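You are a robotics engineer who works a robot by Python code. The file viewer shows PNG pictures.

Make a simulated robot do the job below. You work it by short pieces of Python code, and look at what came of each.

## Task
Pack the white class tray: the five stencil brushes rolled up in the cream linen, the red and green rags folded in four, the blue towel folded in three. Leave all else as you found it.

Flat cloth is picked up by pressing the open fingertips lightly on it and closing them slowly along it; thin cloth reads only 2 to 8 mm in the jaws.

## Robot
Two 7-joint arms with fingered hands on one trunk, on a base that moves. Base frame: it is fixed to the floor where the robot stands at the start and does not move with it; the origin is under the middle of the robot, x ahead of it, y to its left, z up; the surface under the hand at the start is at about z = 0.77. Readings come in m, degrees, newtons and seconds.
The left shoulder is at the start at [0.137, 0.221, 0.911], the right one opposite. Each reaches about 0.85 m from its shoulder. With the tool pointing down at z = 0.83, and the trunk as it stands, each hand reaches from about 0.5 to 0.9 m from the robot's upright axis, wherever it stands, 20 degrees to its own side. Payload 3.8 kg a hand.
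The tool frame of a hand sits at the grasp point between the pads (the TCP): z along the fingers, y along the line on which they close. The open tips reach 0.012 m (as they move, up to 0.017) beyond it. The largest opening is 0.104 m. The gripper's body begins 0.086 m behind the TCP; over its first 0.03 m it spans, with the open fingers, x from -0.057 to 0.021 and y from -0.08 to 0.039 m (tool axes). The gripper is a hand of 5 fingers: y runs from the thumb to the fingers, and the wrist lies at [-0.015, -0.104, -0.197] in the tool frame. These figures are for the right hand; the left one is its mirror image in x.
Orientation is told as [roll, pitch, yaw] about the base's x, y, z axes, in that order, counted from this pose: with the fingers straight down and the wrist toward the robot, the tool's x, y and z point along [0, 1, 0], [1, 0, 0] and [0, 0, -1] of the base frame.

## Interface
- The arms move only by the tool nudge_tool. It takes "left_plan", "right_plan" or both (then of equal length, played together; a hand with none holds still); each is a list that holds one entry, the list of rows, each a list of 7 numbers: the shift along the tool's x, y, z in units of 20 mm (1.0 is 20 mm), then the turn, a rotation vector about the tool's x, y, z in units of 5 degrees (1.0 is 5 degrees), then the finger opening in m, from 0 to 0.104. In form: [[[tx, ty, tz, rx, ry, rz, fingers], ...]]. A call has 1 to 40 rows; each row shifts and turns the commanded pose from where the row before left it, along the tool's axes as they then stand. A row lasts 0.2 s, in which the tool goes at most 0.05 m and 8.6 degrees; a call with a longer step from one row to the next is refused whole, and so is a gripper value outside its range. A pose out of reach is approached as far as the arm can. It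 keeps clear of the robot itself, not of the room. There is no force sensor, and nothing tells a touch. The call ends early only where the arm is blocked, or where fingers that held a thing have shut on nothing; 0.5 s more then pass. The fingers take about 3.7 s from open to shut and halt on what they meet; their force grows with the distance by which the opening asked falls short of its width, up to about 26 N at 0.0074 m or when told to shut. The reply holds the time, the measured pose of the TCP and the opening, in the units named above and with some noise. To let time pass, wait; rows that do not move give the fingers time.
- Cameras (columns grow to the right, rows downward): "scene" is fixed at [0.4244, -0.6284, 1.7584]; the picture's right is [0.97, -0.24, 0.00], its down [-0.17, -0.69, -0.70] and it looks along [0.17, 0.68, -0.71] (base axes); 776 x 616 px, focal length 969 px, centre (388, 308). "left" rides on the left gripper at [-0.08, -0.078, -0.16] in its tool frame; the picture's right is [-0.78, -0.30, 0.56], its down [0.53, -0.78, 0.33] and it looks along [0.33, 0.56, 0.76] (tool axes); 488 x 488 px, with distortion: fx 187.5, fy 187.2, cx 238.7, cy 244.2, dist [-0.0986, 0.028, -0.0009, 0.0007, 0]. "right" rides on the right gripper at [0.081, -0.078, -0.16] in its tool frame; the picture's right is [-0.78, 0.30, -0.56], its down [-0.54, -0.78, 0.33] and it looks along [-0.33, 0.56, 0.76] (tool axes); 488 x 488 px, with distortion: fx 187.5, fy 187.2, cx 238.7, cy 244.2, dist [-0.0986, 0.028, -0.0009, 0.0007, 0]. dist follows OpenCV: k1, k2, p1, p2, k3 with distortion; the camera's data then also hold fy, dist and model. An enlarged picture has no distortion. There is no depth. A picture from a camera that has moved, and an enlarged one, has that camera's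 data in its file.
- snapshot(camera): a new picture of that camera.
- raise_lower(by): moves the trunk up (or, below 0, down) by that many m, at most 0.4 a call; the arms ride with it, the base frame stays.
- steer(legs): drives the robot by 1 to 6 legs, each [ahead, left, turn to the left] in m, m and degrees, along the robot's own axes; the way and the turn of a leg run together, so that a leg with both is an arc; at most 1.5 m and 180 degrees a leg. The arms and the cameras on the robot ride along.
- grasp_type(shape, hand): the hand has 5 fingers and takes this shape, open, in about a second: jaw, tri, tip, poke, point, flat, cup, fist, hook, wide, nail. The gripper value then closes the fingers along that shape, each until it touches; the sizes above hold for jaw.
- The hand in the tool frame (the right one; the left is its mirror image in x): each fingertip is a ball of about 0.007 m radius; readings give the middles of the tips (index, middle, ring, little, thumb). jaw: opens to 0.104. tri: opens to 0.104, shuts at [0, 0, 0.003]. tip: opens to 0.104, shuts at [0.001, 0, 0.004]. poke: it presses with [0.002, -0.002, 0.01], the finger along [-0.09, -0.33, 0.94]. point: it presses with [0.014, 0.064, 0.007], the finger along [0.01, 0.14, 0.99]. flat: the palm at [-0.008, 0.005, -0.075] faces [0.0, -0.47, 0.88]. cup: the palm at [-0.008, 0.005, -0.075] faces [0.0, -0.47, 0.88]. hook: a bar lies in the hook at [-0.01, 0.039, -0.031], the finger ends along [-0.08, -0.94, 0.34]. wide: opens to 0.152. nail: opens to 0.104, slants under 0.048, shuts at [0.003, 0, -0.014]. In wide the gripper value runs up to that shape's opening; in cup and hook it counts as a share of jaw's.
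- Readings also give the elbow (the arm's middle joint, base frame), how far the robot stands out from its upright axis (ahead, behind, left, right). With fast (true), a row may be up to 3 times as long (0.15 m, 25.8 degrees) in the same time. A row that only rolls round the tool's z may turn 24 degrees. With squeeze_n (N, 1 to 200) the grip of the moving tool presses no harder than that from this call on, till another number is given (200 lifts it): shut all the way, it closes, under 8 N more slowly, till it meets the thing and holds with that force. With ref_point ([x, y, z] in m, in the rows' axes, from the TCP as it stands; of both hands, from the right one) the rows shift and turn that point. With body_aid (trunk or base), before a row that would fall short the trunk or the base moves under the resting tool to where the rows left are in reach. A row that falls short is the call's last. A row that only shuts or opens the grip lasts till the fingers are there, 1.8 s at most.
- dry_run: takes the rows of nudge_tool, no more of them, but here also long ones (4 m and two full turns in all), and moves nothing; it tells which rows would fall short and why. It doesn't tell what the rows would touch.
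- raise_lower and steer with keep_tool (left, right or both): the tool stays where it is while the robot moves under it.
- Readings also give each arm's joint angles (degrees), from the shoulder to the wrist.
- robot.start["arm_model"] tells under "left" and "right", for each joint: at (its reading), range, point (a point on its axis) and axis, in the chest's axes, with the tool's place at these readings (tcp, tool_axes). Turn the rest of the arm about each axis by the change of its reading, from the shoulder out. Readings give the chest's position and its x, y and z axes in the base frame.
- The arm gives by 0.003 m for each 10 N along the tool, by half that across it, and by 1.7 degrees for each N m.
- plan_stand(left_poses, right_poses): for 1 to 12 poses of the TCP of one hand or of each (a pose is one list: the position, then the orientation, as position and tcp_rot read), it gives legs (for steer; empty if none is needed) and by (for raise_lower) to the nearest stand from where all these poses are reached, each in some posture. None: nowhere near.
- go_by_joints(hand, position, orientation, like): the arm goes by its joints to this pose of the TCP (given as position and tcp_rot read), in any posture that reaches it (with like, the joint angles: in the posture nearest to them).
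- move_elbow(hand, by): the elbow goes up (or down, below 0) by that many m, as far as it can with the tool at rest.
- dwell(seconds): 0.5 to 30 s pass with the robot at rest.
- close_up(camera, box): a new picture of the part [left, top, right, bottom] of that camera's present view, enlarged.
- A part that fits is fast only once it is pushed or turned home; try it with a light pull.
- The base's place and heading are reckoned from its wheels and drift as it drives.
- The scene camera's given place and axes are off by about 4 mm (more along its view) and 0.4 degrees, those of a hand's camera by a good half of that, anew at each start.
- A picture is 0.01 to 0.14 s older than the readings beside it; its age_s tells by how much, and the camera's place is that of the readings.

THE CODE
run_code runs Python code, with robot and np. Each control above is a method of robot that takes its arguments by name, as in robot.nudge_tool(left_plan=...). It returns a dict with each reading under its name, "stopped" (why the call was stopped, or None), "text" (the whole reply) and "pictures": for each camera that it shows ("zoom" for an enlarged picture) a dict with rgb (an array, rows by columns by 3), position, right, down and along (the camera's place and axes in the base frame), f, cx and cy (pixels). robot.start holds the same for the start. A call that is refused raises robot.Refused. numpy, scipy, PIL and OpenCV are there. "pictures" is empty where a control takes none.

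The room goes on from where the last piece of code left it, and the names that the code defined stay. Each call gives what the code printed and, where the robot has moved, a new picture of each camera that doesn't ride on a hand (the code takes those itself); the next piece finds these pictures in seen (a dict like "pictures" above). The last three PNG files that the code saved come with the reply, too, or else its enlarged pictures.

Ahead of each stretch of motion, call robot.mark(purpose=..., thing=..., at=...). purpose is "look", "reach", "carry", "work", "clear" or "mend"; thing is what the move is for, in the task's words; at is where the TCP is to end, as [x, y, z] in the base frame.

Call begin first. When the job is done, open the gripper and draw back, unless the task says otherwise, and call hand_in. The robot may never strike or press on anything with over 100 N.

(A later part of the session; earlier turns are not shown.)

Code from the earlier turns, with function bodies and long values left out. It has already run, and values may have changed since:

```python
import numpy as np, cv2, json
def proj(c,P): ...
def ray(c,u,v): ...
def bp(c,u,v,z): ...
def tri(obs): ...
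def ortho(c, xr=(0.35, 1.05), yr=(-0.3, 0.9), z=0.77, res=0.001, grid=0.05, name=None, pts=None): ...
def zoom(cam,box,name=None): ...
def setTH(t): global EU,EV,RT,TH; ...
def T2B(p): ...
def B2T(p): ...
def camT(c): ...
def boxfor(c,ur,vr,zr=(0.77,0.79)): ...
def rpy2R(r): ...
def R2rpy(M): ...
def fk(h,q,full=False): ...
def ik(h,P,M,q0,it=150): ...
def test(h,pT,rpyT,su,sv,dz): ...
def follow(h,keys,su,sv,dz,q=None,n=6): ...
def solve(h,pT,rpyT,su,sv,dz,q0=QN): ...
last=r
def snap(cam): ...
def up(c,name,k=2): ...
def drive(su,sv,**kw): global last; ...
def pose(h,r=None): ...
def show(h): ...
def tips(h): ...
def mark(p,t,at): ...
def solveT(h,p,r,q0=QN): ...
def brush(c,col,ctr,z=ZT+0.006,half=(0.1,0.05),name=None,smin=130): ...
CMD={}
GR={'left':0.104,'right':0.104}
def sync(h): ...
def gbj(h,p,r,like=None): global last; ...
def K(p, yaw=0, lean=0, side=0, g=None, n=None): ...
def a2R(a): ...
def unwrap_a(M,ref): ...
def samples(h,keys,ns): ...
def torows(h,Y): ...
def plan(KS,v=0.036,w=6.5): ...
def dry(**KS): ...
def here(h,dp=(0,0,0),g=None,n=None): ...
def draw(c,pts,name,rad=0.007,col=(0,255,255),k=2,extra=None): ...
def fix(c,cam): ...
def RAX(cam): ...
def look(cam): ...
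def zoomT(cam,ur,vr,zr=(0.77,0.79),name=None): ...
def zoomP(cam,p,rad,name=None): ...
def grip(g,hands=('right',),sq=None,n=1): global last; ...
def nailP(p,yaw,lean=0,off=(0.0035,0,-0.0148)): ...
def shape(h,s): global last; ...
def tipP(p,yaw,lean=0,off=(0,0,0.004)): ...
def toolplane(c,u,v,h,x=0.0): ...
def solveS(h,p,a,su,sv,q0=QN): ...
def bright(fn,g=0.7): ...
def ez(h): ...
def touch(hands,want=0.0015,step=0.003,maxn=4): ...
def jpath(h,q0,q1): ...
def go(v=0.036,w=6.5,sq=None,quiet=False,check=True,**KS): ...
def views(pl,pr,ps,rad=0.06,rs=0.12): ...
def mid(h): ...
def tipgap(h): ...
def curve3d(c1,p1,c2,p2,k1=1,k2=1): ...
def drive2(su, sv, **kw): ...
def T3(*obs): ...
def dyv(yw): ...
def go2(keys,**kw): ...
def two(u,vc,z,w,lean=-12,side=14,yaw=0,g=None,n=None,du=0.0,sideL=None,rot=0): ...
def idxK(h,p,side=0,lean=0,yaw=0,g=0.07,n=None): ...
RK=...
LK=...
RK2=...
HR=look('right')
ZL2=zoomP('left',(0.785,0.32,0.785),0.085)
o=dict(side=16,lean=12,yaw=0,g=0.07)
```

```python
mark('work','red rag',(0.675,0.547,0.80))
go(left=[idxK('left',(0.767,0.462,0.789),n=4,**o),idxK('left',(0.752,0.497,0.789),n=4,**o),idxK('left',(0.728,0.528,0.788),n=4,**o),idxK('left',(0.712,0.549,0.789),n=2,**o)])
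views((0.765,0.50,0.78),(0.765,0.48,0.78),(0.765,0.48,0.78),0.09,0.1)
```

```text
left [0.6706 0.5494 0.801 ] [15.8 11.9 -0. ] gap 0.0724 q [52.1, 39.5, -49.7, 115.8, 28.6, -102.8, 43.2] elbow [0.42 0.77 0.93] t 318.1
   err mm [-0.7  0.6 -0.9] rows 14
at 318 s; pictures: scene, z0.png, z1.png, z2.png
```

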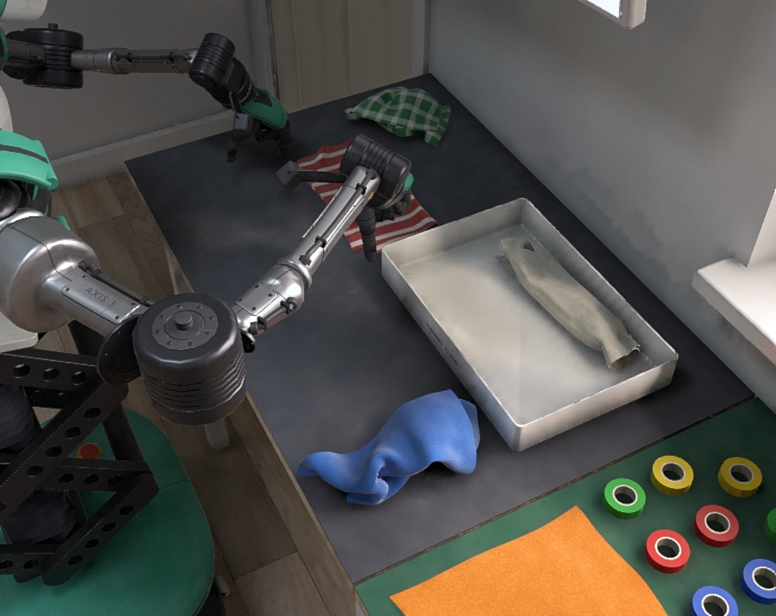

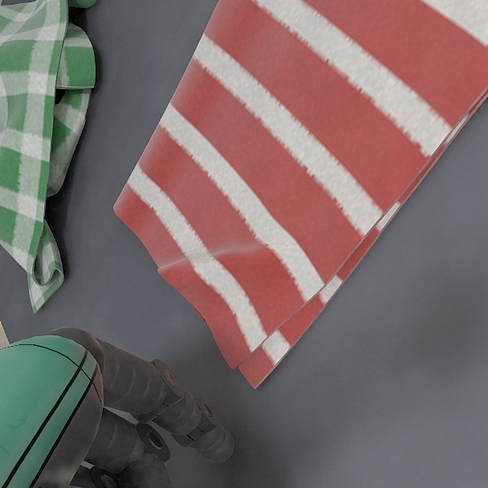

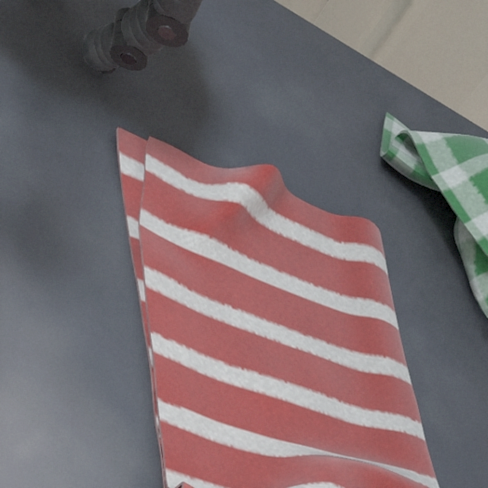

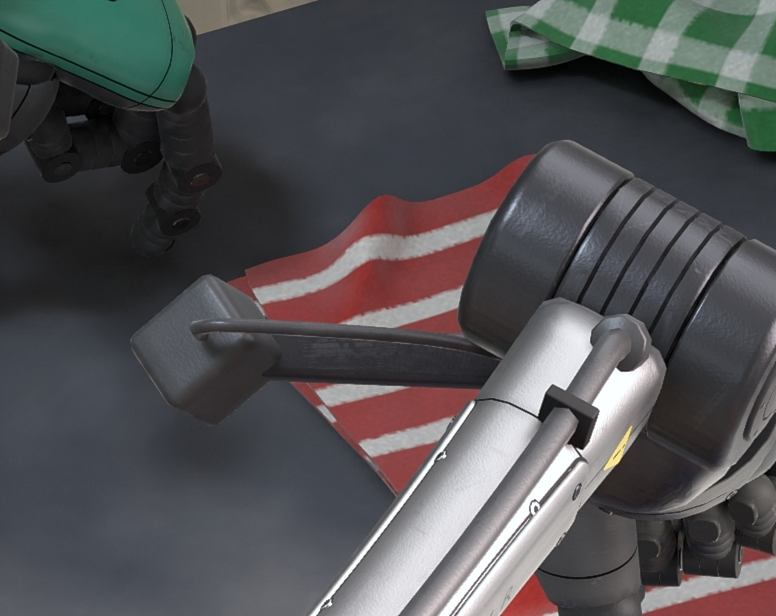

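```python
HL=look('left');HR=look('right')
ZR=zoomP('right',(0.78,0.33,0.775),0.10);up(ZR,'z1.png');bright('z1.png')
ortho(ZR,(0.68,0.90),(0.22,0.45),z=0.772,res=0.0003,name='z2.png')
ZL=zoomP('left',(0.78,0.33,0.775),0.10);up(ZL,'z0.png');bright('z0.png')
```

```text
at 318 s; pictures: z1.png, z2.png, z0.png
```

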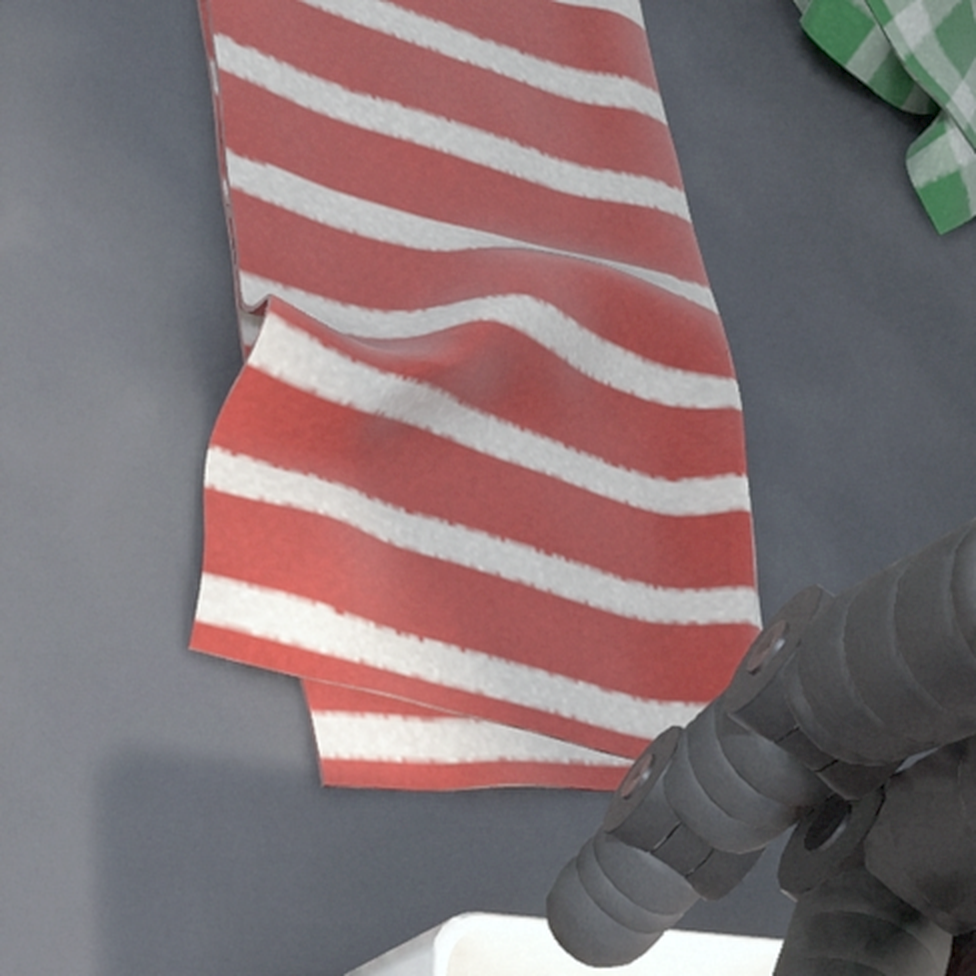

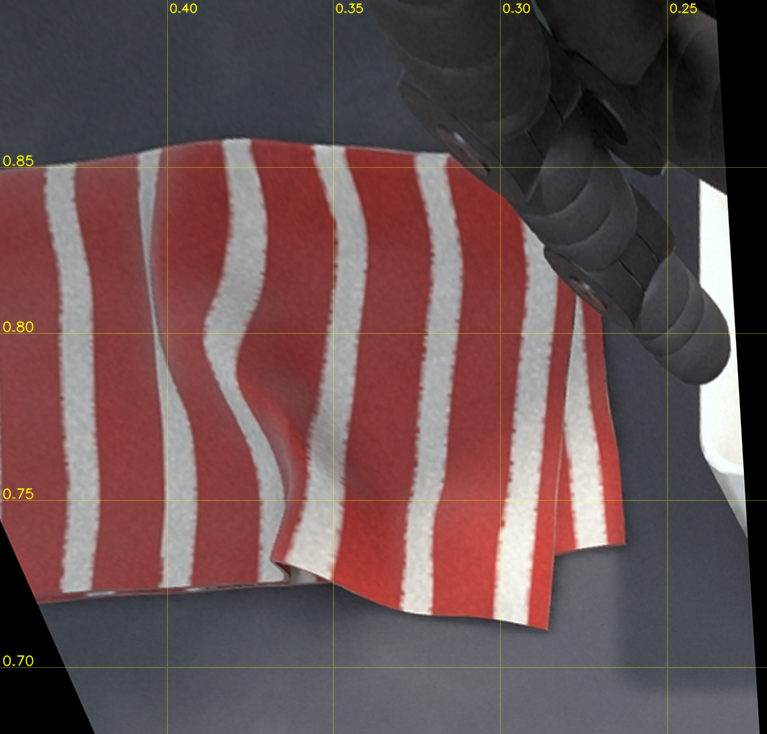

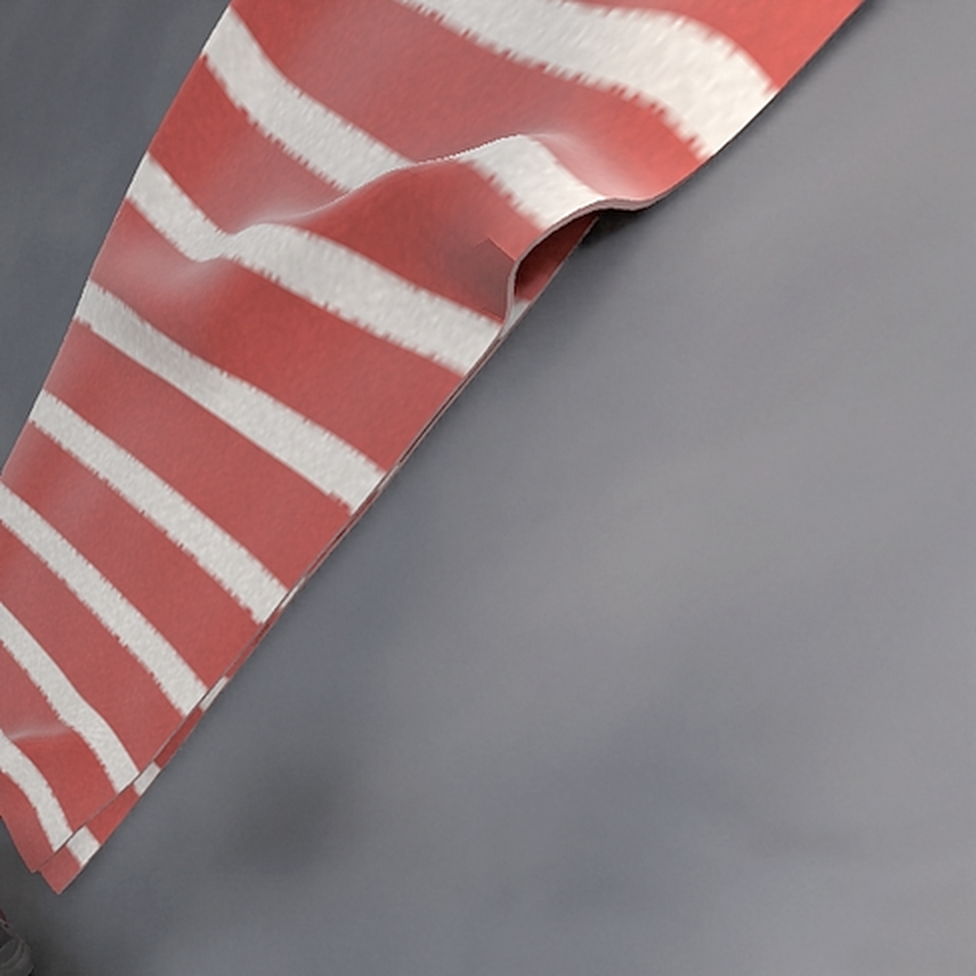

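```python
o=dict(side=-8,lean=14,yaw=38,g=0.036)
mark('work','red rag',idxK('right',(0.745,0.279,0.778),**o)['p'])
go(right=[idxK('right',(0.718,0.285,0.85),side=-5,lean=8,yaw=46,g=0.04),idxK('right',(0.727,0.303,0.80),**o),idxK('right',(0.727,0.303,0.779),n=2,**o)],
   left=[K((0.69,0.555,0.85),side=8,lean=4,yaw=-8,g=0.06),K((0.71,0.56,0.89),side=0,lean=-4,yaw=-16,g=0.05),K((0.72,0.56,0.90),side=-2,lean=-6,yaw=-20,g=0.048)])
print(ez('right'))
touch(('right',),want=0.001,step=0.002)
print(tips('right')[[0,4]])
views((0.75,0.31,0.78),(0.74,0.30,0.78),None,0.07,0.1)
```

```text
right [0.7086 0.2882 0.7889] [-7.8 13.8 38.2] gap 0.0367 q [99.9, 39.2, -103.3, 102.1, 67.7, -58.7, 28.7] elbow [ 0.49 -0.01  1.08] t 320.1
   err mm [ 0.   0.1 -0.2] rows 8
left [0.7198 0.5616 0.8994] [ -2.2  -6.1 -19.8] gap 0.0473 q [46.4, 52.9, -28.8, 119.6, 52.3, -73.8, 24.9] elbow [0.38 0.82 0.96] t 320.1
   err mm [-0.2  1.6 -0.6] rows 8
-0.00024745890273580873
right touch z [0.7092 0.2896 0.7848] e 1.7
[[0.72733371 0.30255683 0.77485898]
 [0.68927642 0.27379201 0.78860226]]
at 322 s; pictures: scene, z0.png, z1.png
```

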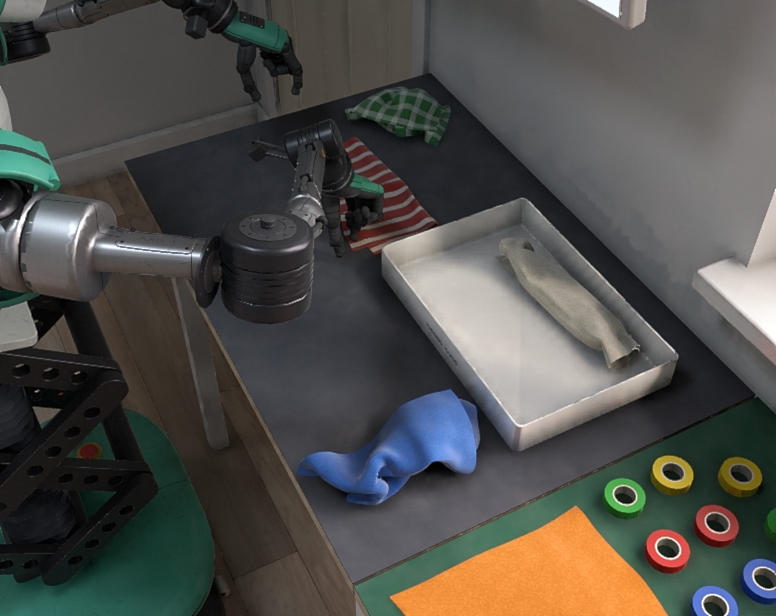

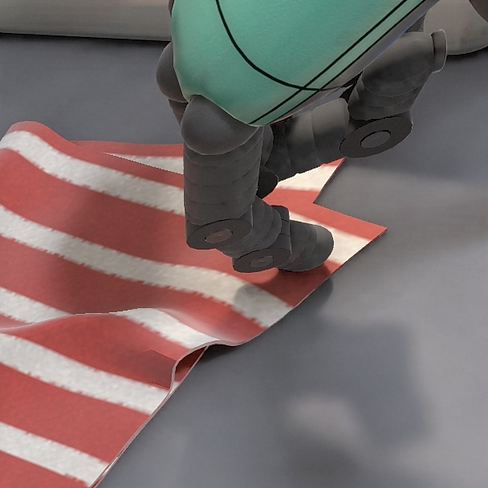

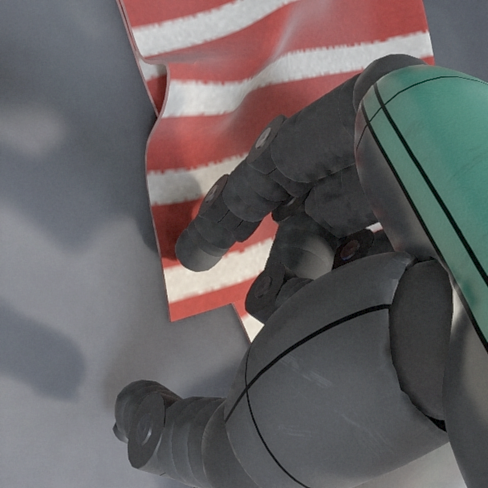

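```python
go(right=[here('right',(0.004,-0.011,0.0005),n=2),here('right',(0.015,-0.025,0.002),n=3)])
views((0.77,0.31,0.78),(0.76,0.30,0.78),None,0.09,0.1)
```

```text
right [0.7233 0.2639 0.7856] [-7.9 14.  38.2] gap 0.0343 q [99.2, 41.4, -102.8, 99.5, 69.4, -57.5, 23.6] elbow [ 0.48 -0.02  1.08] t 323.4
   err mm [-0.3  0.9  0.5] rows 5
at 323 s; pictures: scene, z0.png, z1.png
```

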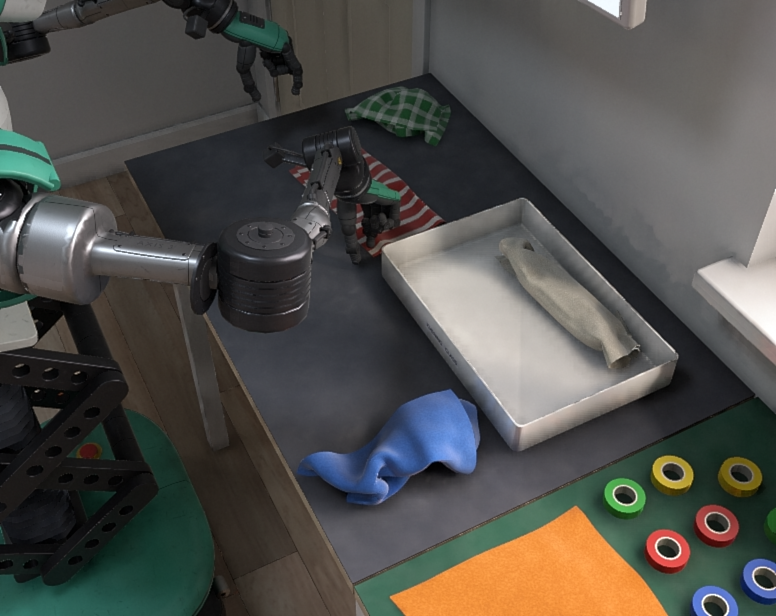

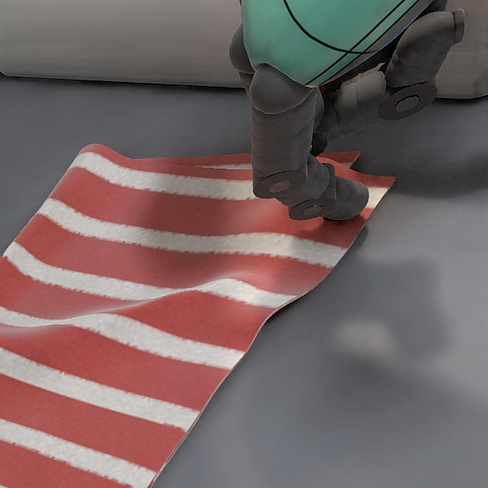

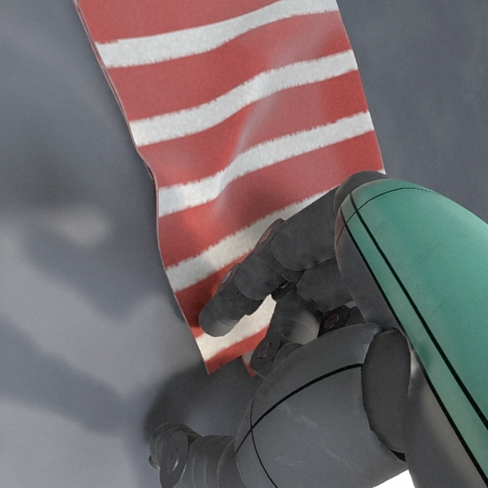

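```python
mark('reach','red rag',(0.805,0.305,0.785))
go(right=[K((0.725,0.272,0.83),side=-8,lean=12,yaw=42,g=0.04),K((0.77,0.30,0.865),side=-6,lean=5,yaw=72,g=0.046),K((0.80,0.305,0.85),side=-5,lean=0,yaw=97,g=0.05)])
HL=look('left');HR=look('right')
ZL=zoomP('left',(0.79,0.33,0.775),0.11);up(ZL,'z0.png');bright('z0.png')
ortho(HR,(0.68,0.90),(0.20,0.56),z=0.770,res=0.0004,name='z1.png')
ortho(HL,(0.68,0.90),(0.20,0.56),z=0.777,res=0.0004,name='z2.png')
```

```text
right [0.7995 0.3061 0.8498] [-4.8 -0.3 97.4] gap 0.0503 q [92.7, 26.2, -83.3, 58.7, 115.6, -70.4, -73.4] elbow [0.52 0.05 1.06] t 326.1
   err mm [-0.5  1.1 -0.2] rows 11
at 326 s; pictures: scene, z0.png, z1.png, z2.png
```

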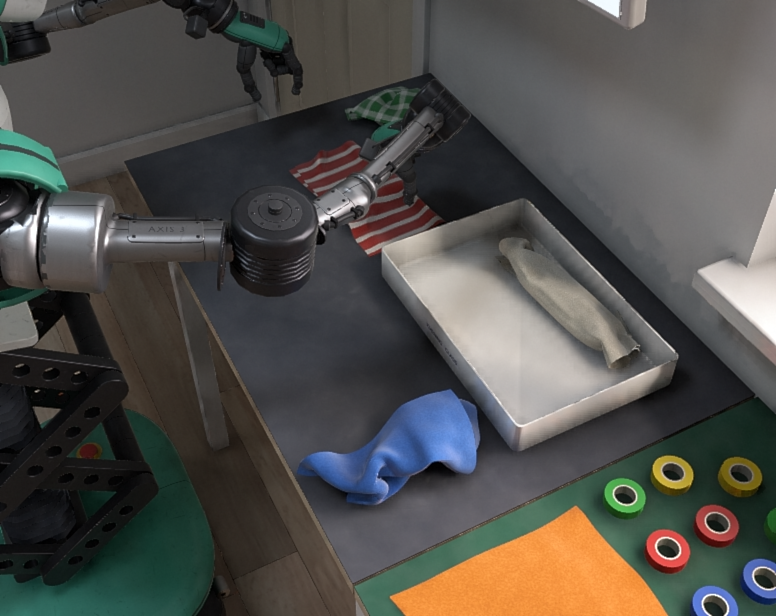

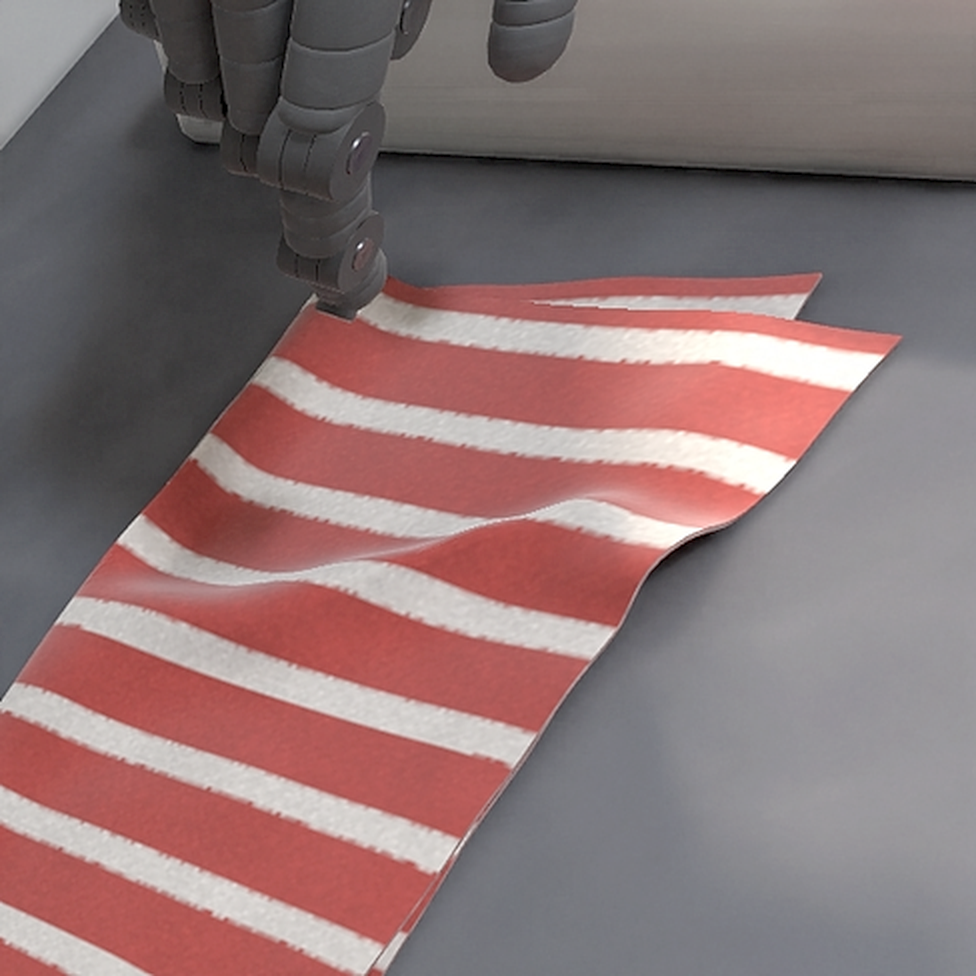

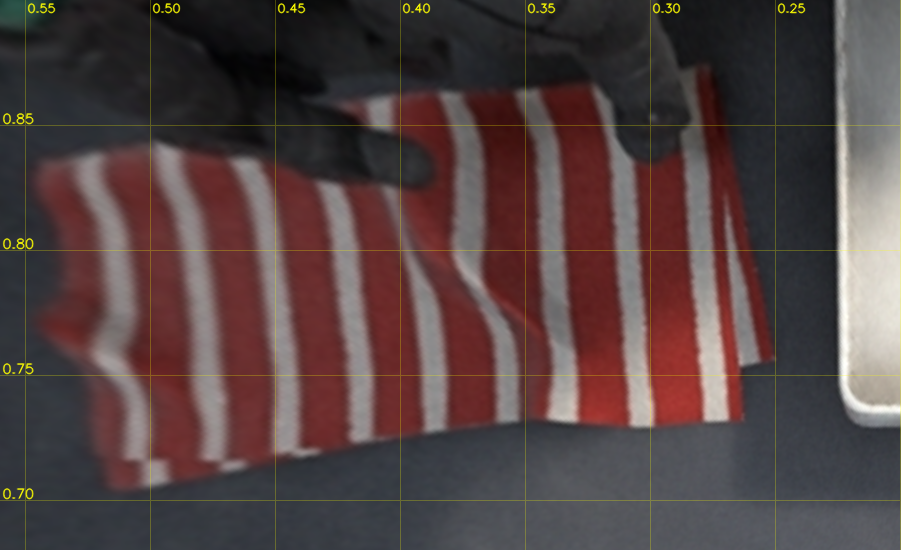

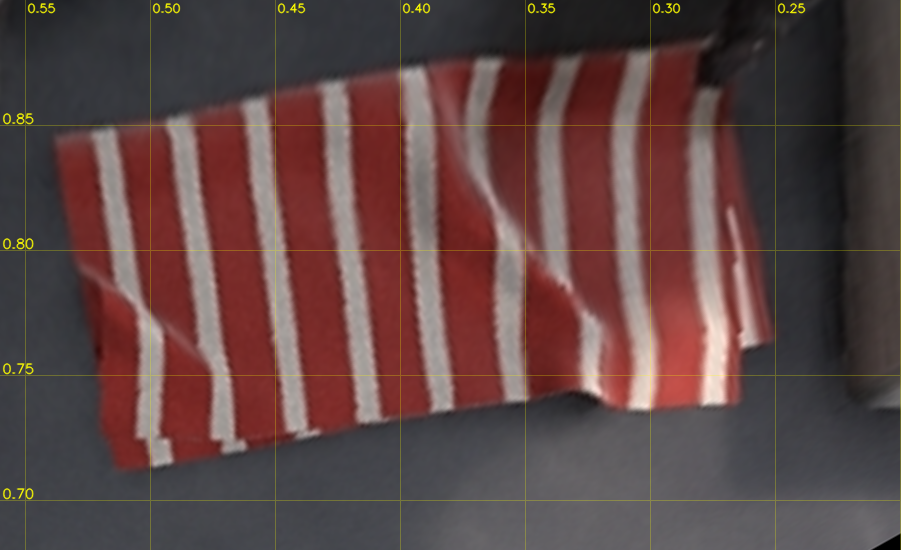

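```python
mark('reach','red rag',(0.802,0.311,0.78))
go(right=[K((0.802,0.311,0.80),side=-5,yaw=97,g=0.046),K((0.802,0.311,0.780),side=-5,yaw=97,g=0.046,n=2)])
touch(('right',),want=0.003)
print(tips('right')[[0,4]])
views((0.80,0.31,0.78),(0.80,0.31,0.78),None,0.07,0.1)
```

```text
right [0.8017 0.3122 0.7827] [-5.1  0.1 97. ] gap 0.0473 q [86.2, 22.6, -82.8, 53.2, 112.9, -66.4, -78.2] elbow [0.52 0.07 1.03] t 327.5
   err mm [-0.3  1.2  2.7] rows 4
right touch z [0.8017 0.3122 0.7827] e 2.7
[[0.79791747 0.34169316 0.77922607]
 [0.80617887 0.28094912 0.7800018 ]]
at 327 s; pictures: scene, z0.png, z1.png
```

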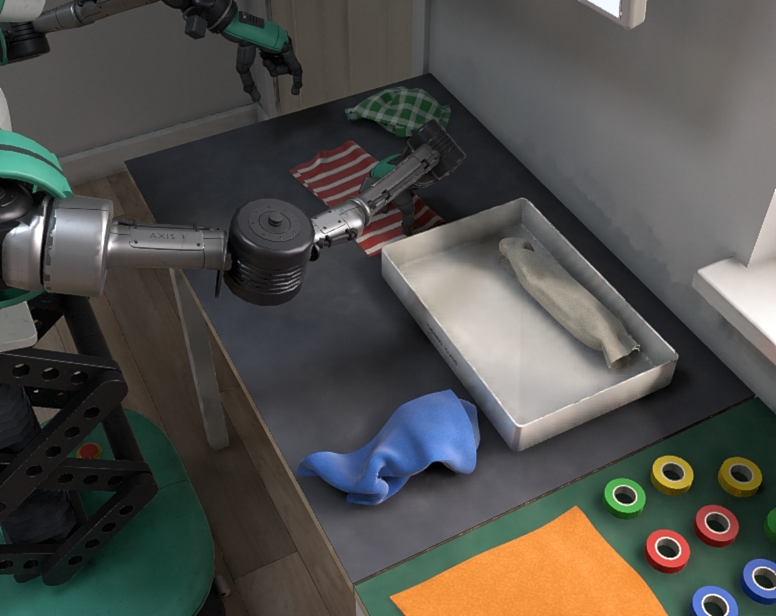

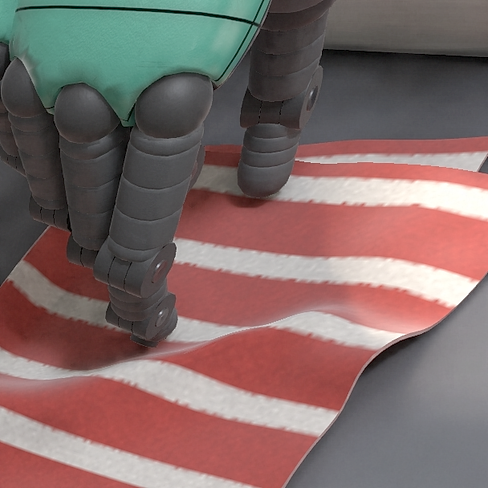

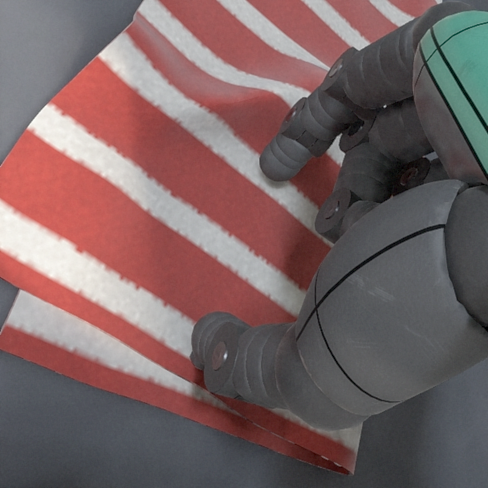

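```python
d=dyv(97)
go(right=[here('right',d*0.018,g=0.008,n=11),here('right',d*0.019,g=0.0,n=3)],sq=14)
print(tipgap('right'),tips('right')[[0,4]])
P=mid('right')
views(P,P,P,0.08,0.1)
```

```text
right [0.7995 0.33   0.7819] [-5.1 -0.1 97. ] gap 0.0088 q [87.2, 21.1, -85.1, 53.3, 114.4, -64.6, -77.0] elbow [0.52 0.08 1.03] t 330.6
   err mm [-0.2  0.2  1.9] rows 14
0.0134 [[0.79853969 0.33644794 0.77928608]
 [0.80047068 0.32328346 0.78039407]]
at 331 s; pictures: scene, z0.png, z1.png, z2.png
```

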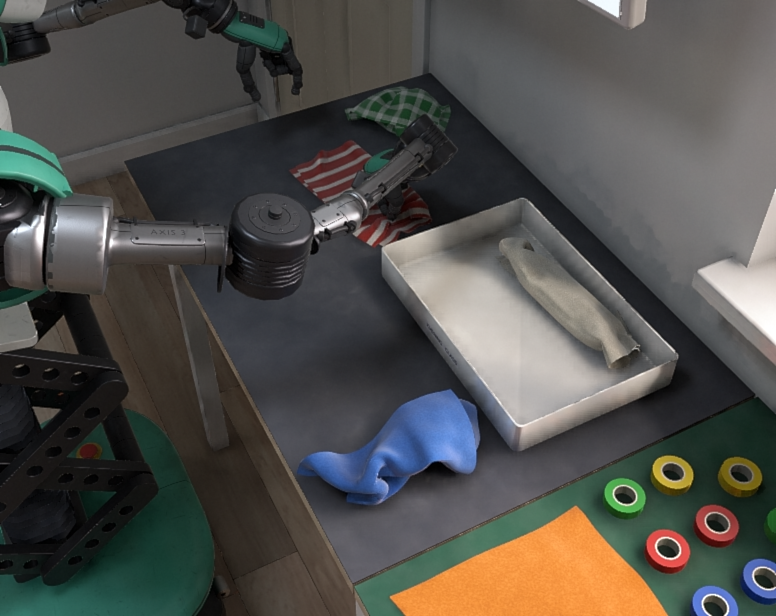

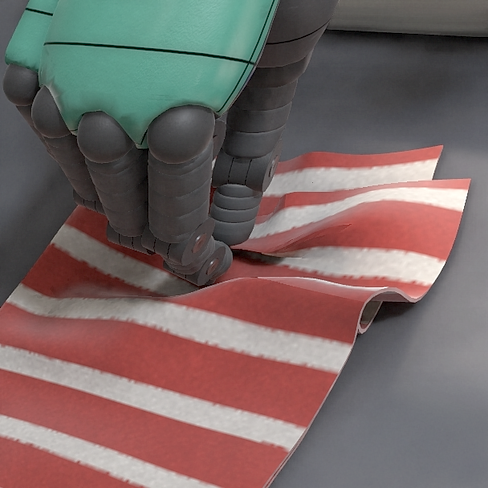

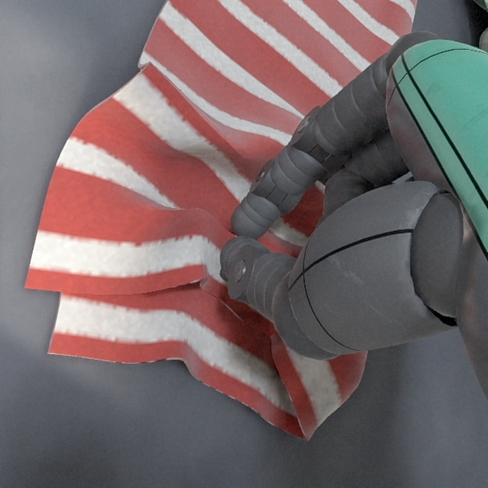

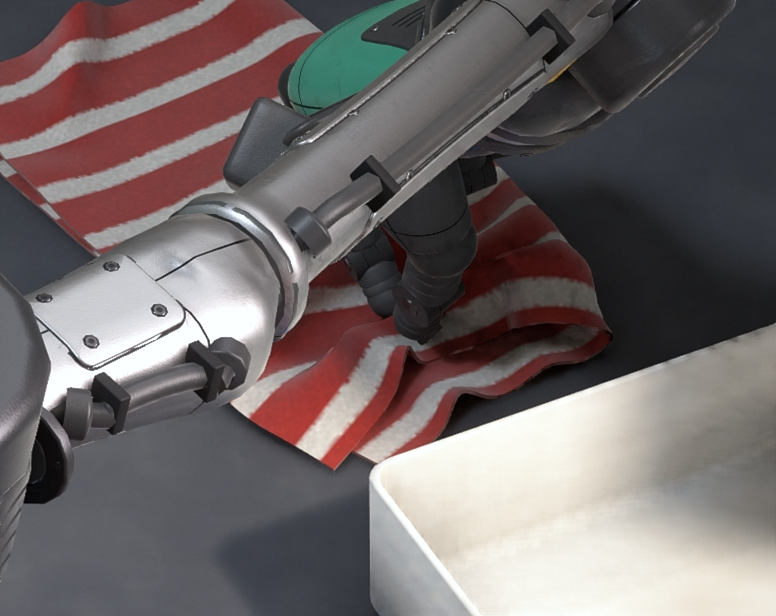

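```python
ZL=zoomP('left',P,0.05);up(ZL,'z0.png');bright('z0.png')
ZR=zoomP('right',P,0.04);up(ZR,'z1.png');bright('z1.png')
ZS=zoomP('scene',P,0.06,'z2.png');bright('z2.png')
```

```text
at 331 s; pictures: z0.png, z1.png, z2.png
```

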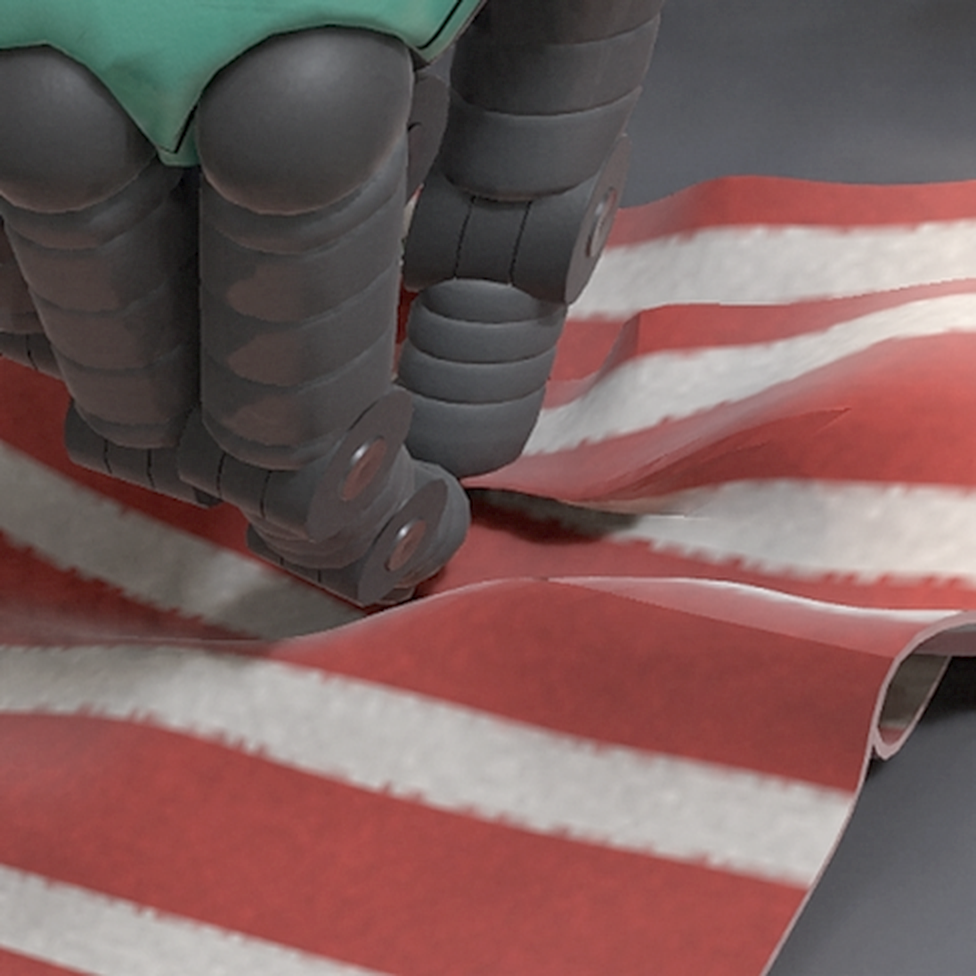

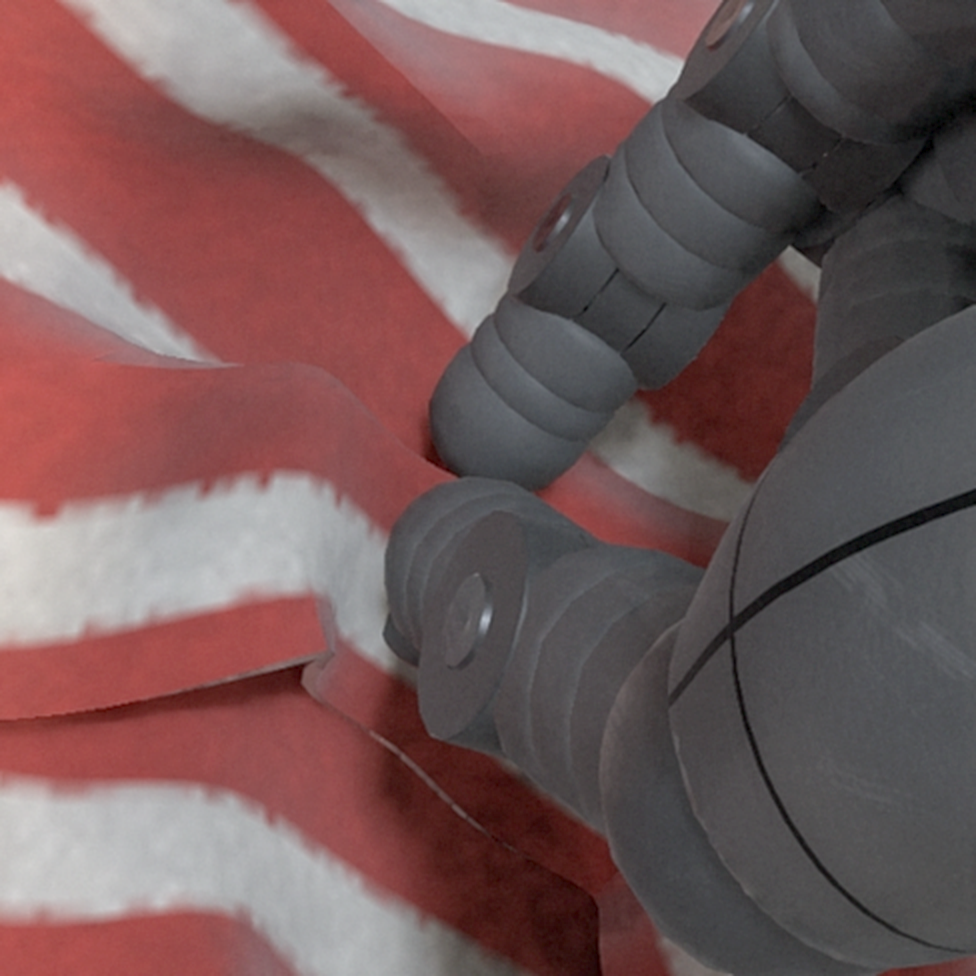

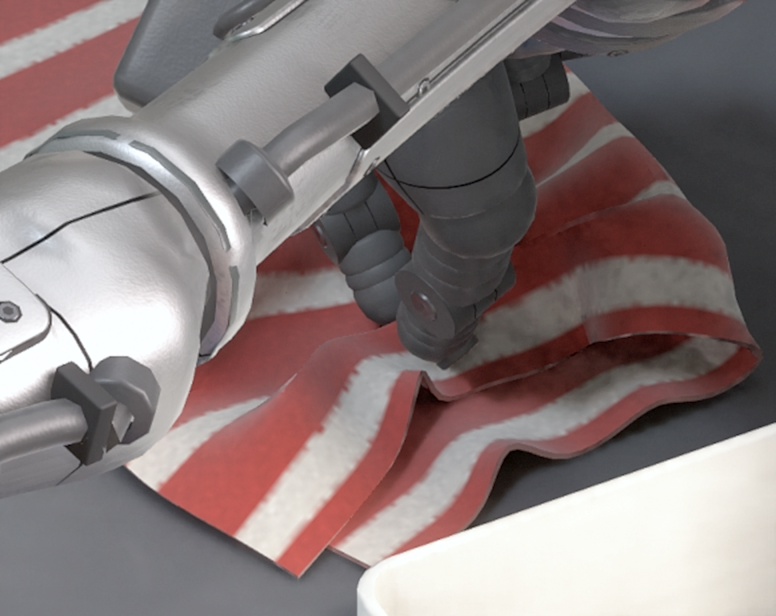

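```python
mark('mend','red rag',(0.802,0.311,0.78))
go(right=[here('right',-d*0.002,g=0.012,n=2),here('right',-d*0.019,g=0.046,n=9)])
print(tips('right')[[0,4]])
P=mid('right')
views(P,P,P,0.09,0.1)
```

```text
right [0.8018 0.3126 0.7822] [-5.1  0.1 97.1] gap 0.0527 q [87.0, 22.7, -84.3, 53.1, 114.3, -65.9, -78.5] elbow [0.52 0.07 1.03] t 333.3
   err mm [-0.2  1.6  2.2] rows 11
[[0.79820822 0.34519531 0.77826709]
 [0.80653847 0.27670275 0.7801715 ]]
at 334 s; pictures: scene, z0.png, z1.png, z2.png
```

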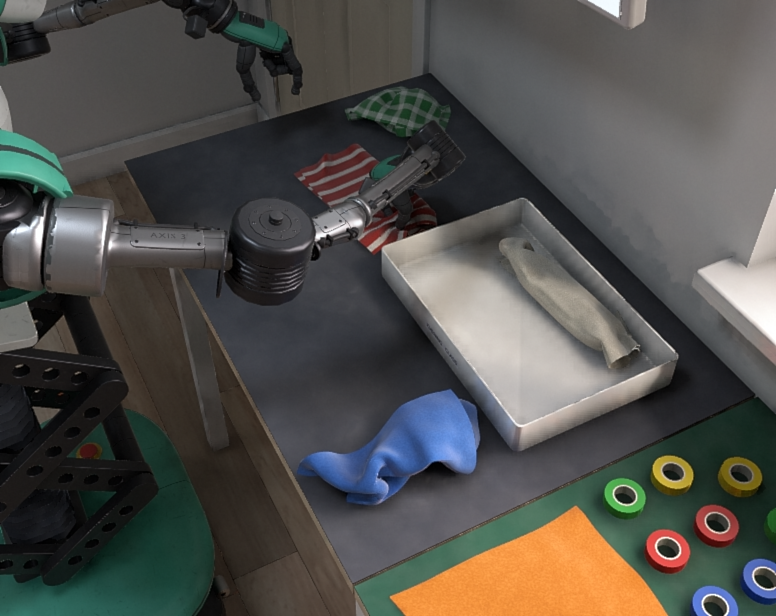

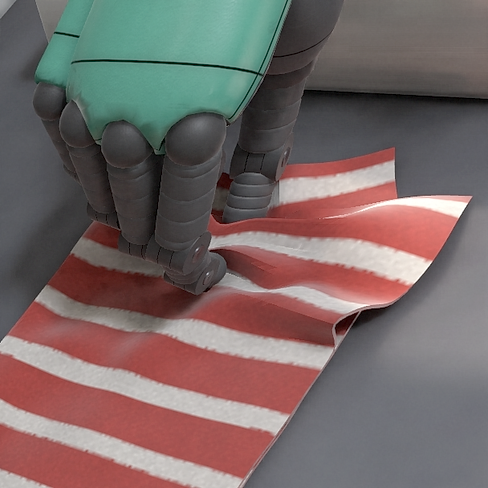

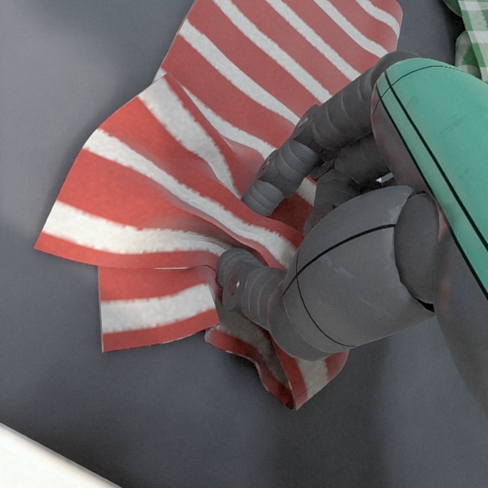

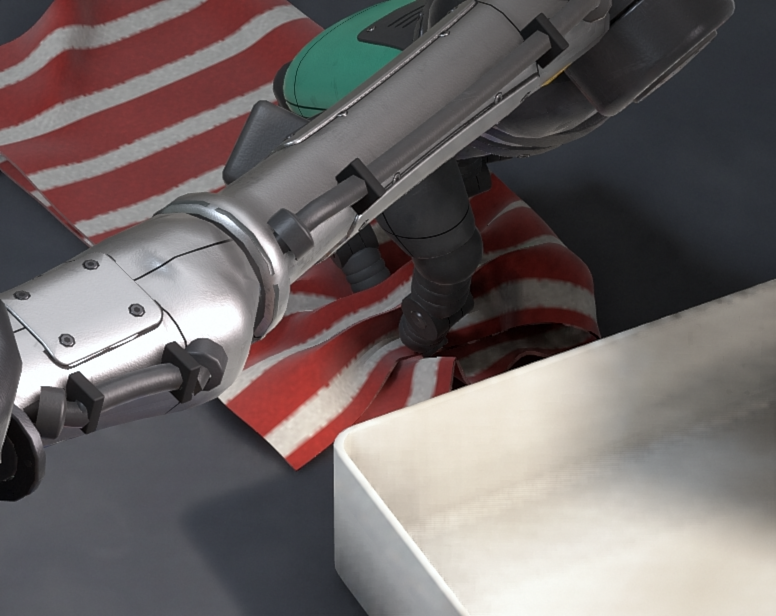

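```python
print(last['text'][:1500])
ZL=zoomP('left',P,0.08);up(ZL,'z0.png');bright('z0.png')
ZR=zoomP('right',P,0.08);draw(ZR,tips('right')[[0,4]],'z1.png')
ZS=zoomP('scene',P,0.09,'z2.png');bright('z2.png')
```

```text
time_s: 333.3
left_position: [0.5701, 0.7123, 0.8994]
left_tcp_rot: [-2.2, -6.2, -6.5]
left_finger_gap: 0.0473
left_shape: tip
left_fingertips: [[0.0, 0.0317, 0.0043], [0.0093, -0.0035, -0.0485], [0.0248, -0.0065, -0.0553], [0.0365, -0.0077, -0.0621], [-0.0003, -0.0326, 0.0037]]
left_joint angles: [46.5, 52.9, -28.8, 119.7, 52.3, -74.0, 25.0]
left_elbow: [0.177, 0.8871, 0.9591]
right_position: [0.708, 0.4893, 0.7822]
right_tcp_rot: [-5.1, 0.1, 110.5]
right_finger_gap: 0.0527
right_shape: tip
right_fingertips: [[-0.0001, 0.0328, 0.0039], [-0.008, -0.0041, -0.0474], [-0.0251, -0.0068, -0.0545], [-0.0361, -0.0083, -0.0624], [0.0, -0.0362, 0.0021]]
right_joint angles: [87.0, 22.7, -84.3, 53.1, 114.3, -65.9, -78.5]
right_elbow: [0.488, 0.1872, 1.0309]
right joints allow a turn about the tool's z of: [40.0, -20.0]
trunk travel left (down, up): [-0.181, 0.275]
robot x, y, heading: [0.089, 0.406, 13.0]
stands out: [0.68, 0.38, 0.53, 0.38]
chest position: [0.1143, 0.4155, 1.1054]
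chest axes: [[0.9545, 0.2232, -0.1976], [-0.2278, 0.9737, -0.0004], [0.1923, 0.0454, 0.9803]]
at 334 s; pictures: z0.png, z1.png, z2.png
```

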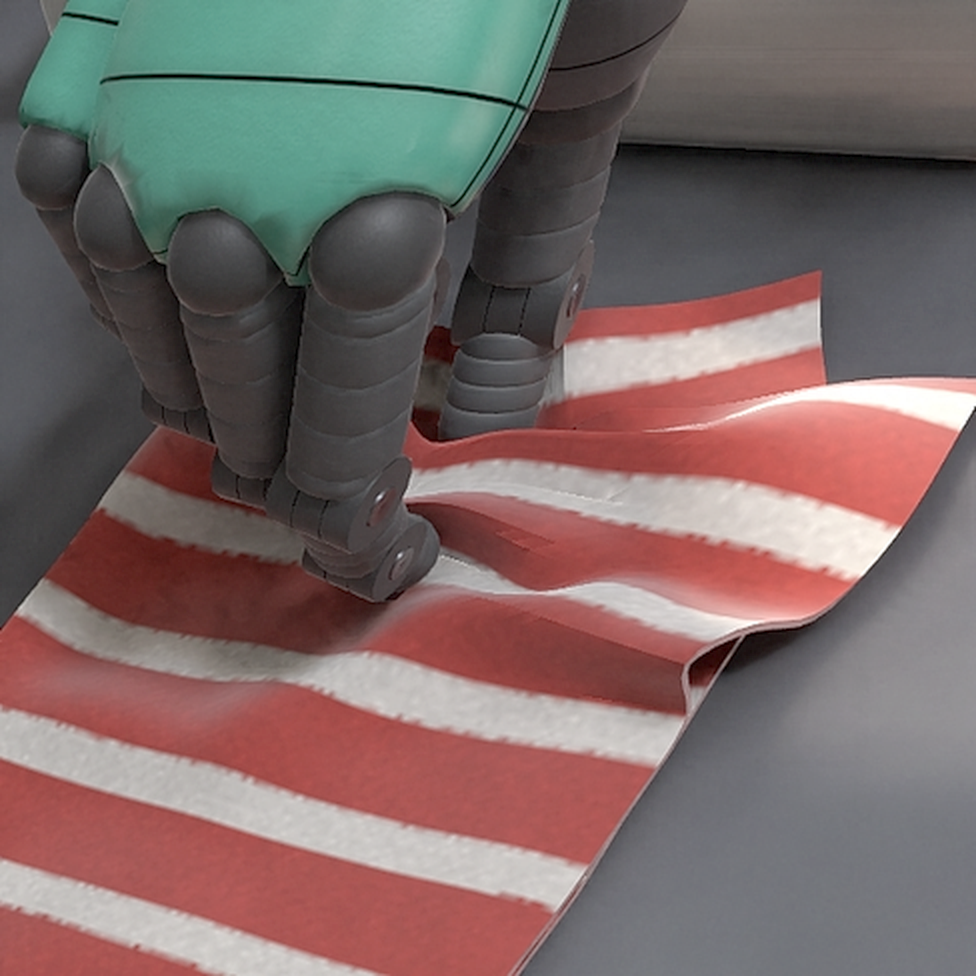

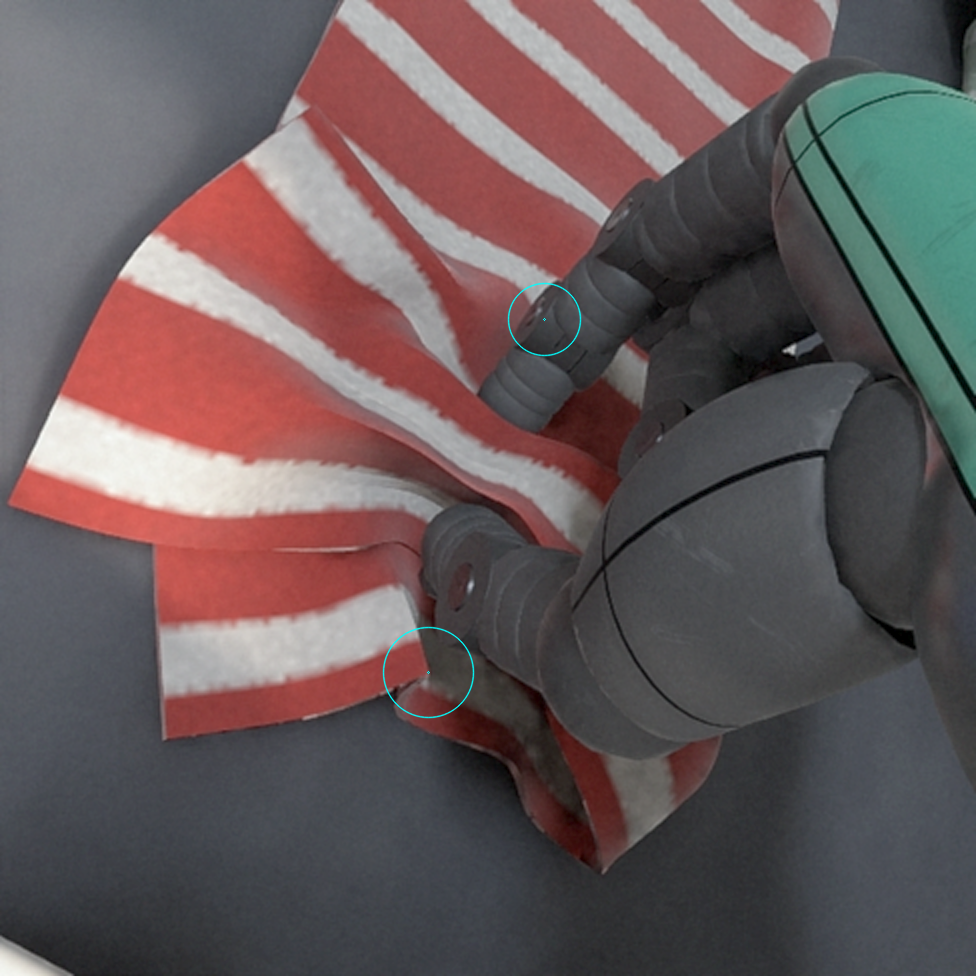

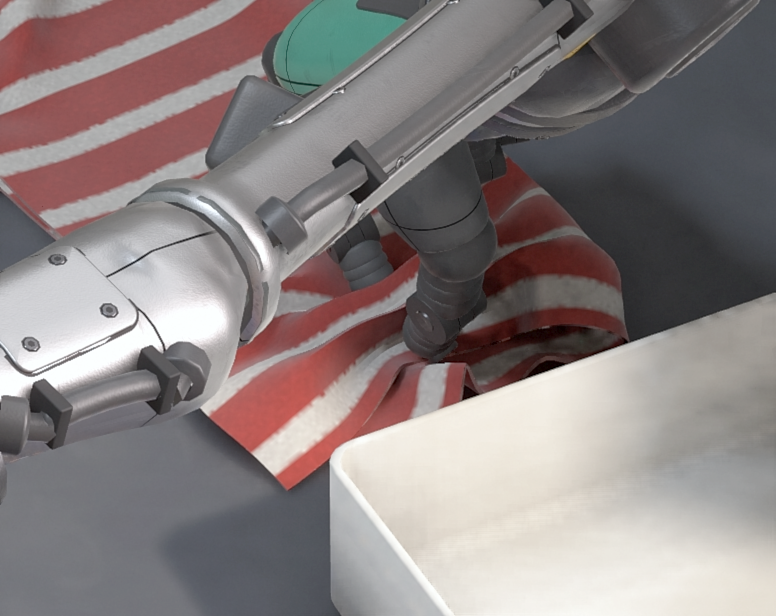

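```python
last=robot.dwell(seconds=0.5)
show('right');print(tips('right')[[0,4]],tipgap('right'),GR)
ZR=zoomP('right',P,0.06);draw(ZR,tips('right')[[0,4]],'z1.png')
```

```text
right [0.8015 0.3125 0.7821] [-5.  -0.2 97.1] gap 0.0235 q [86.9, 22.7, -84.2, 53.1, 114.5, -65.9, -78.6] elbow [0.52 0.07 1.03] t 334.7
[[0.79983626 0.32850194 0.77947521]
 [0.80408754 0.29527216 0.77956622]] 0.0335 {'left': np.float64(0.048), 'right': np.float64(0.046)}
at 335 s; pictures: scene, z1.png
```

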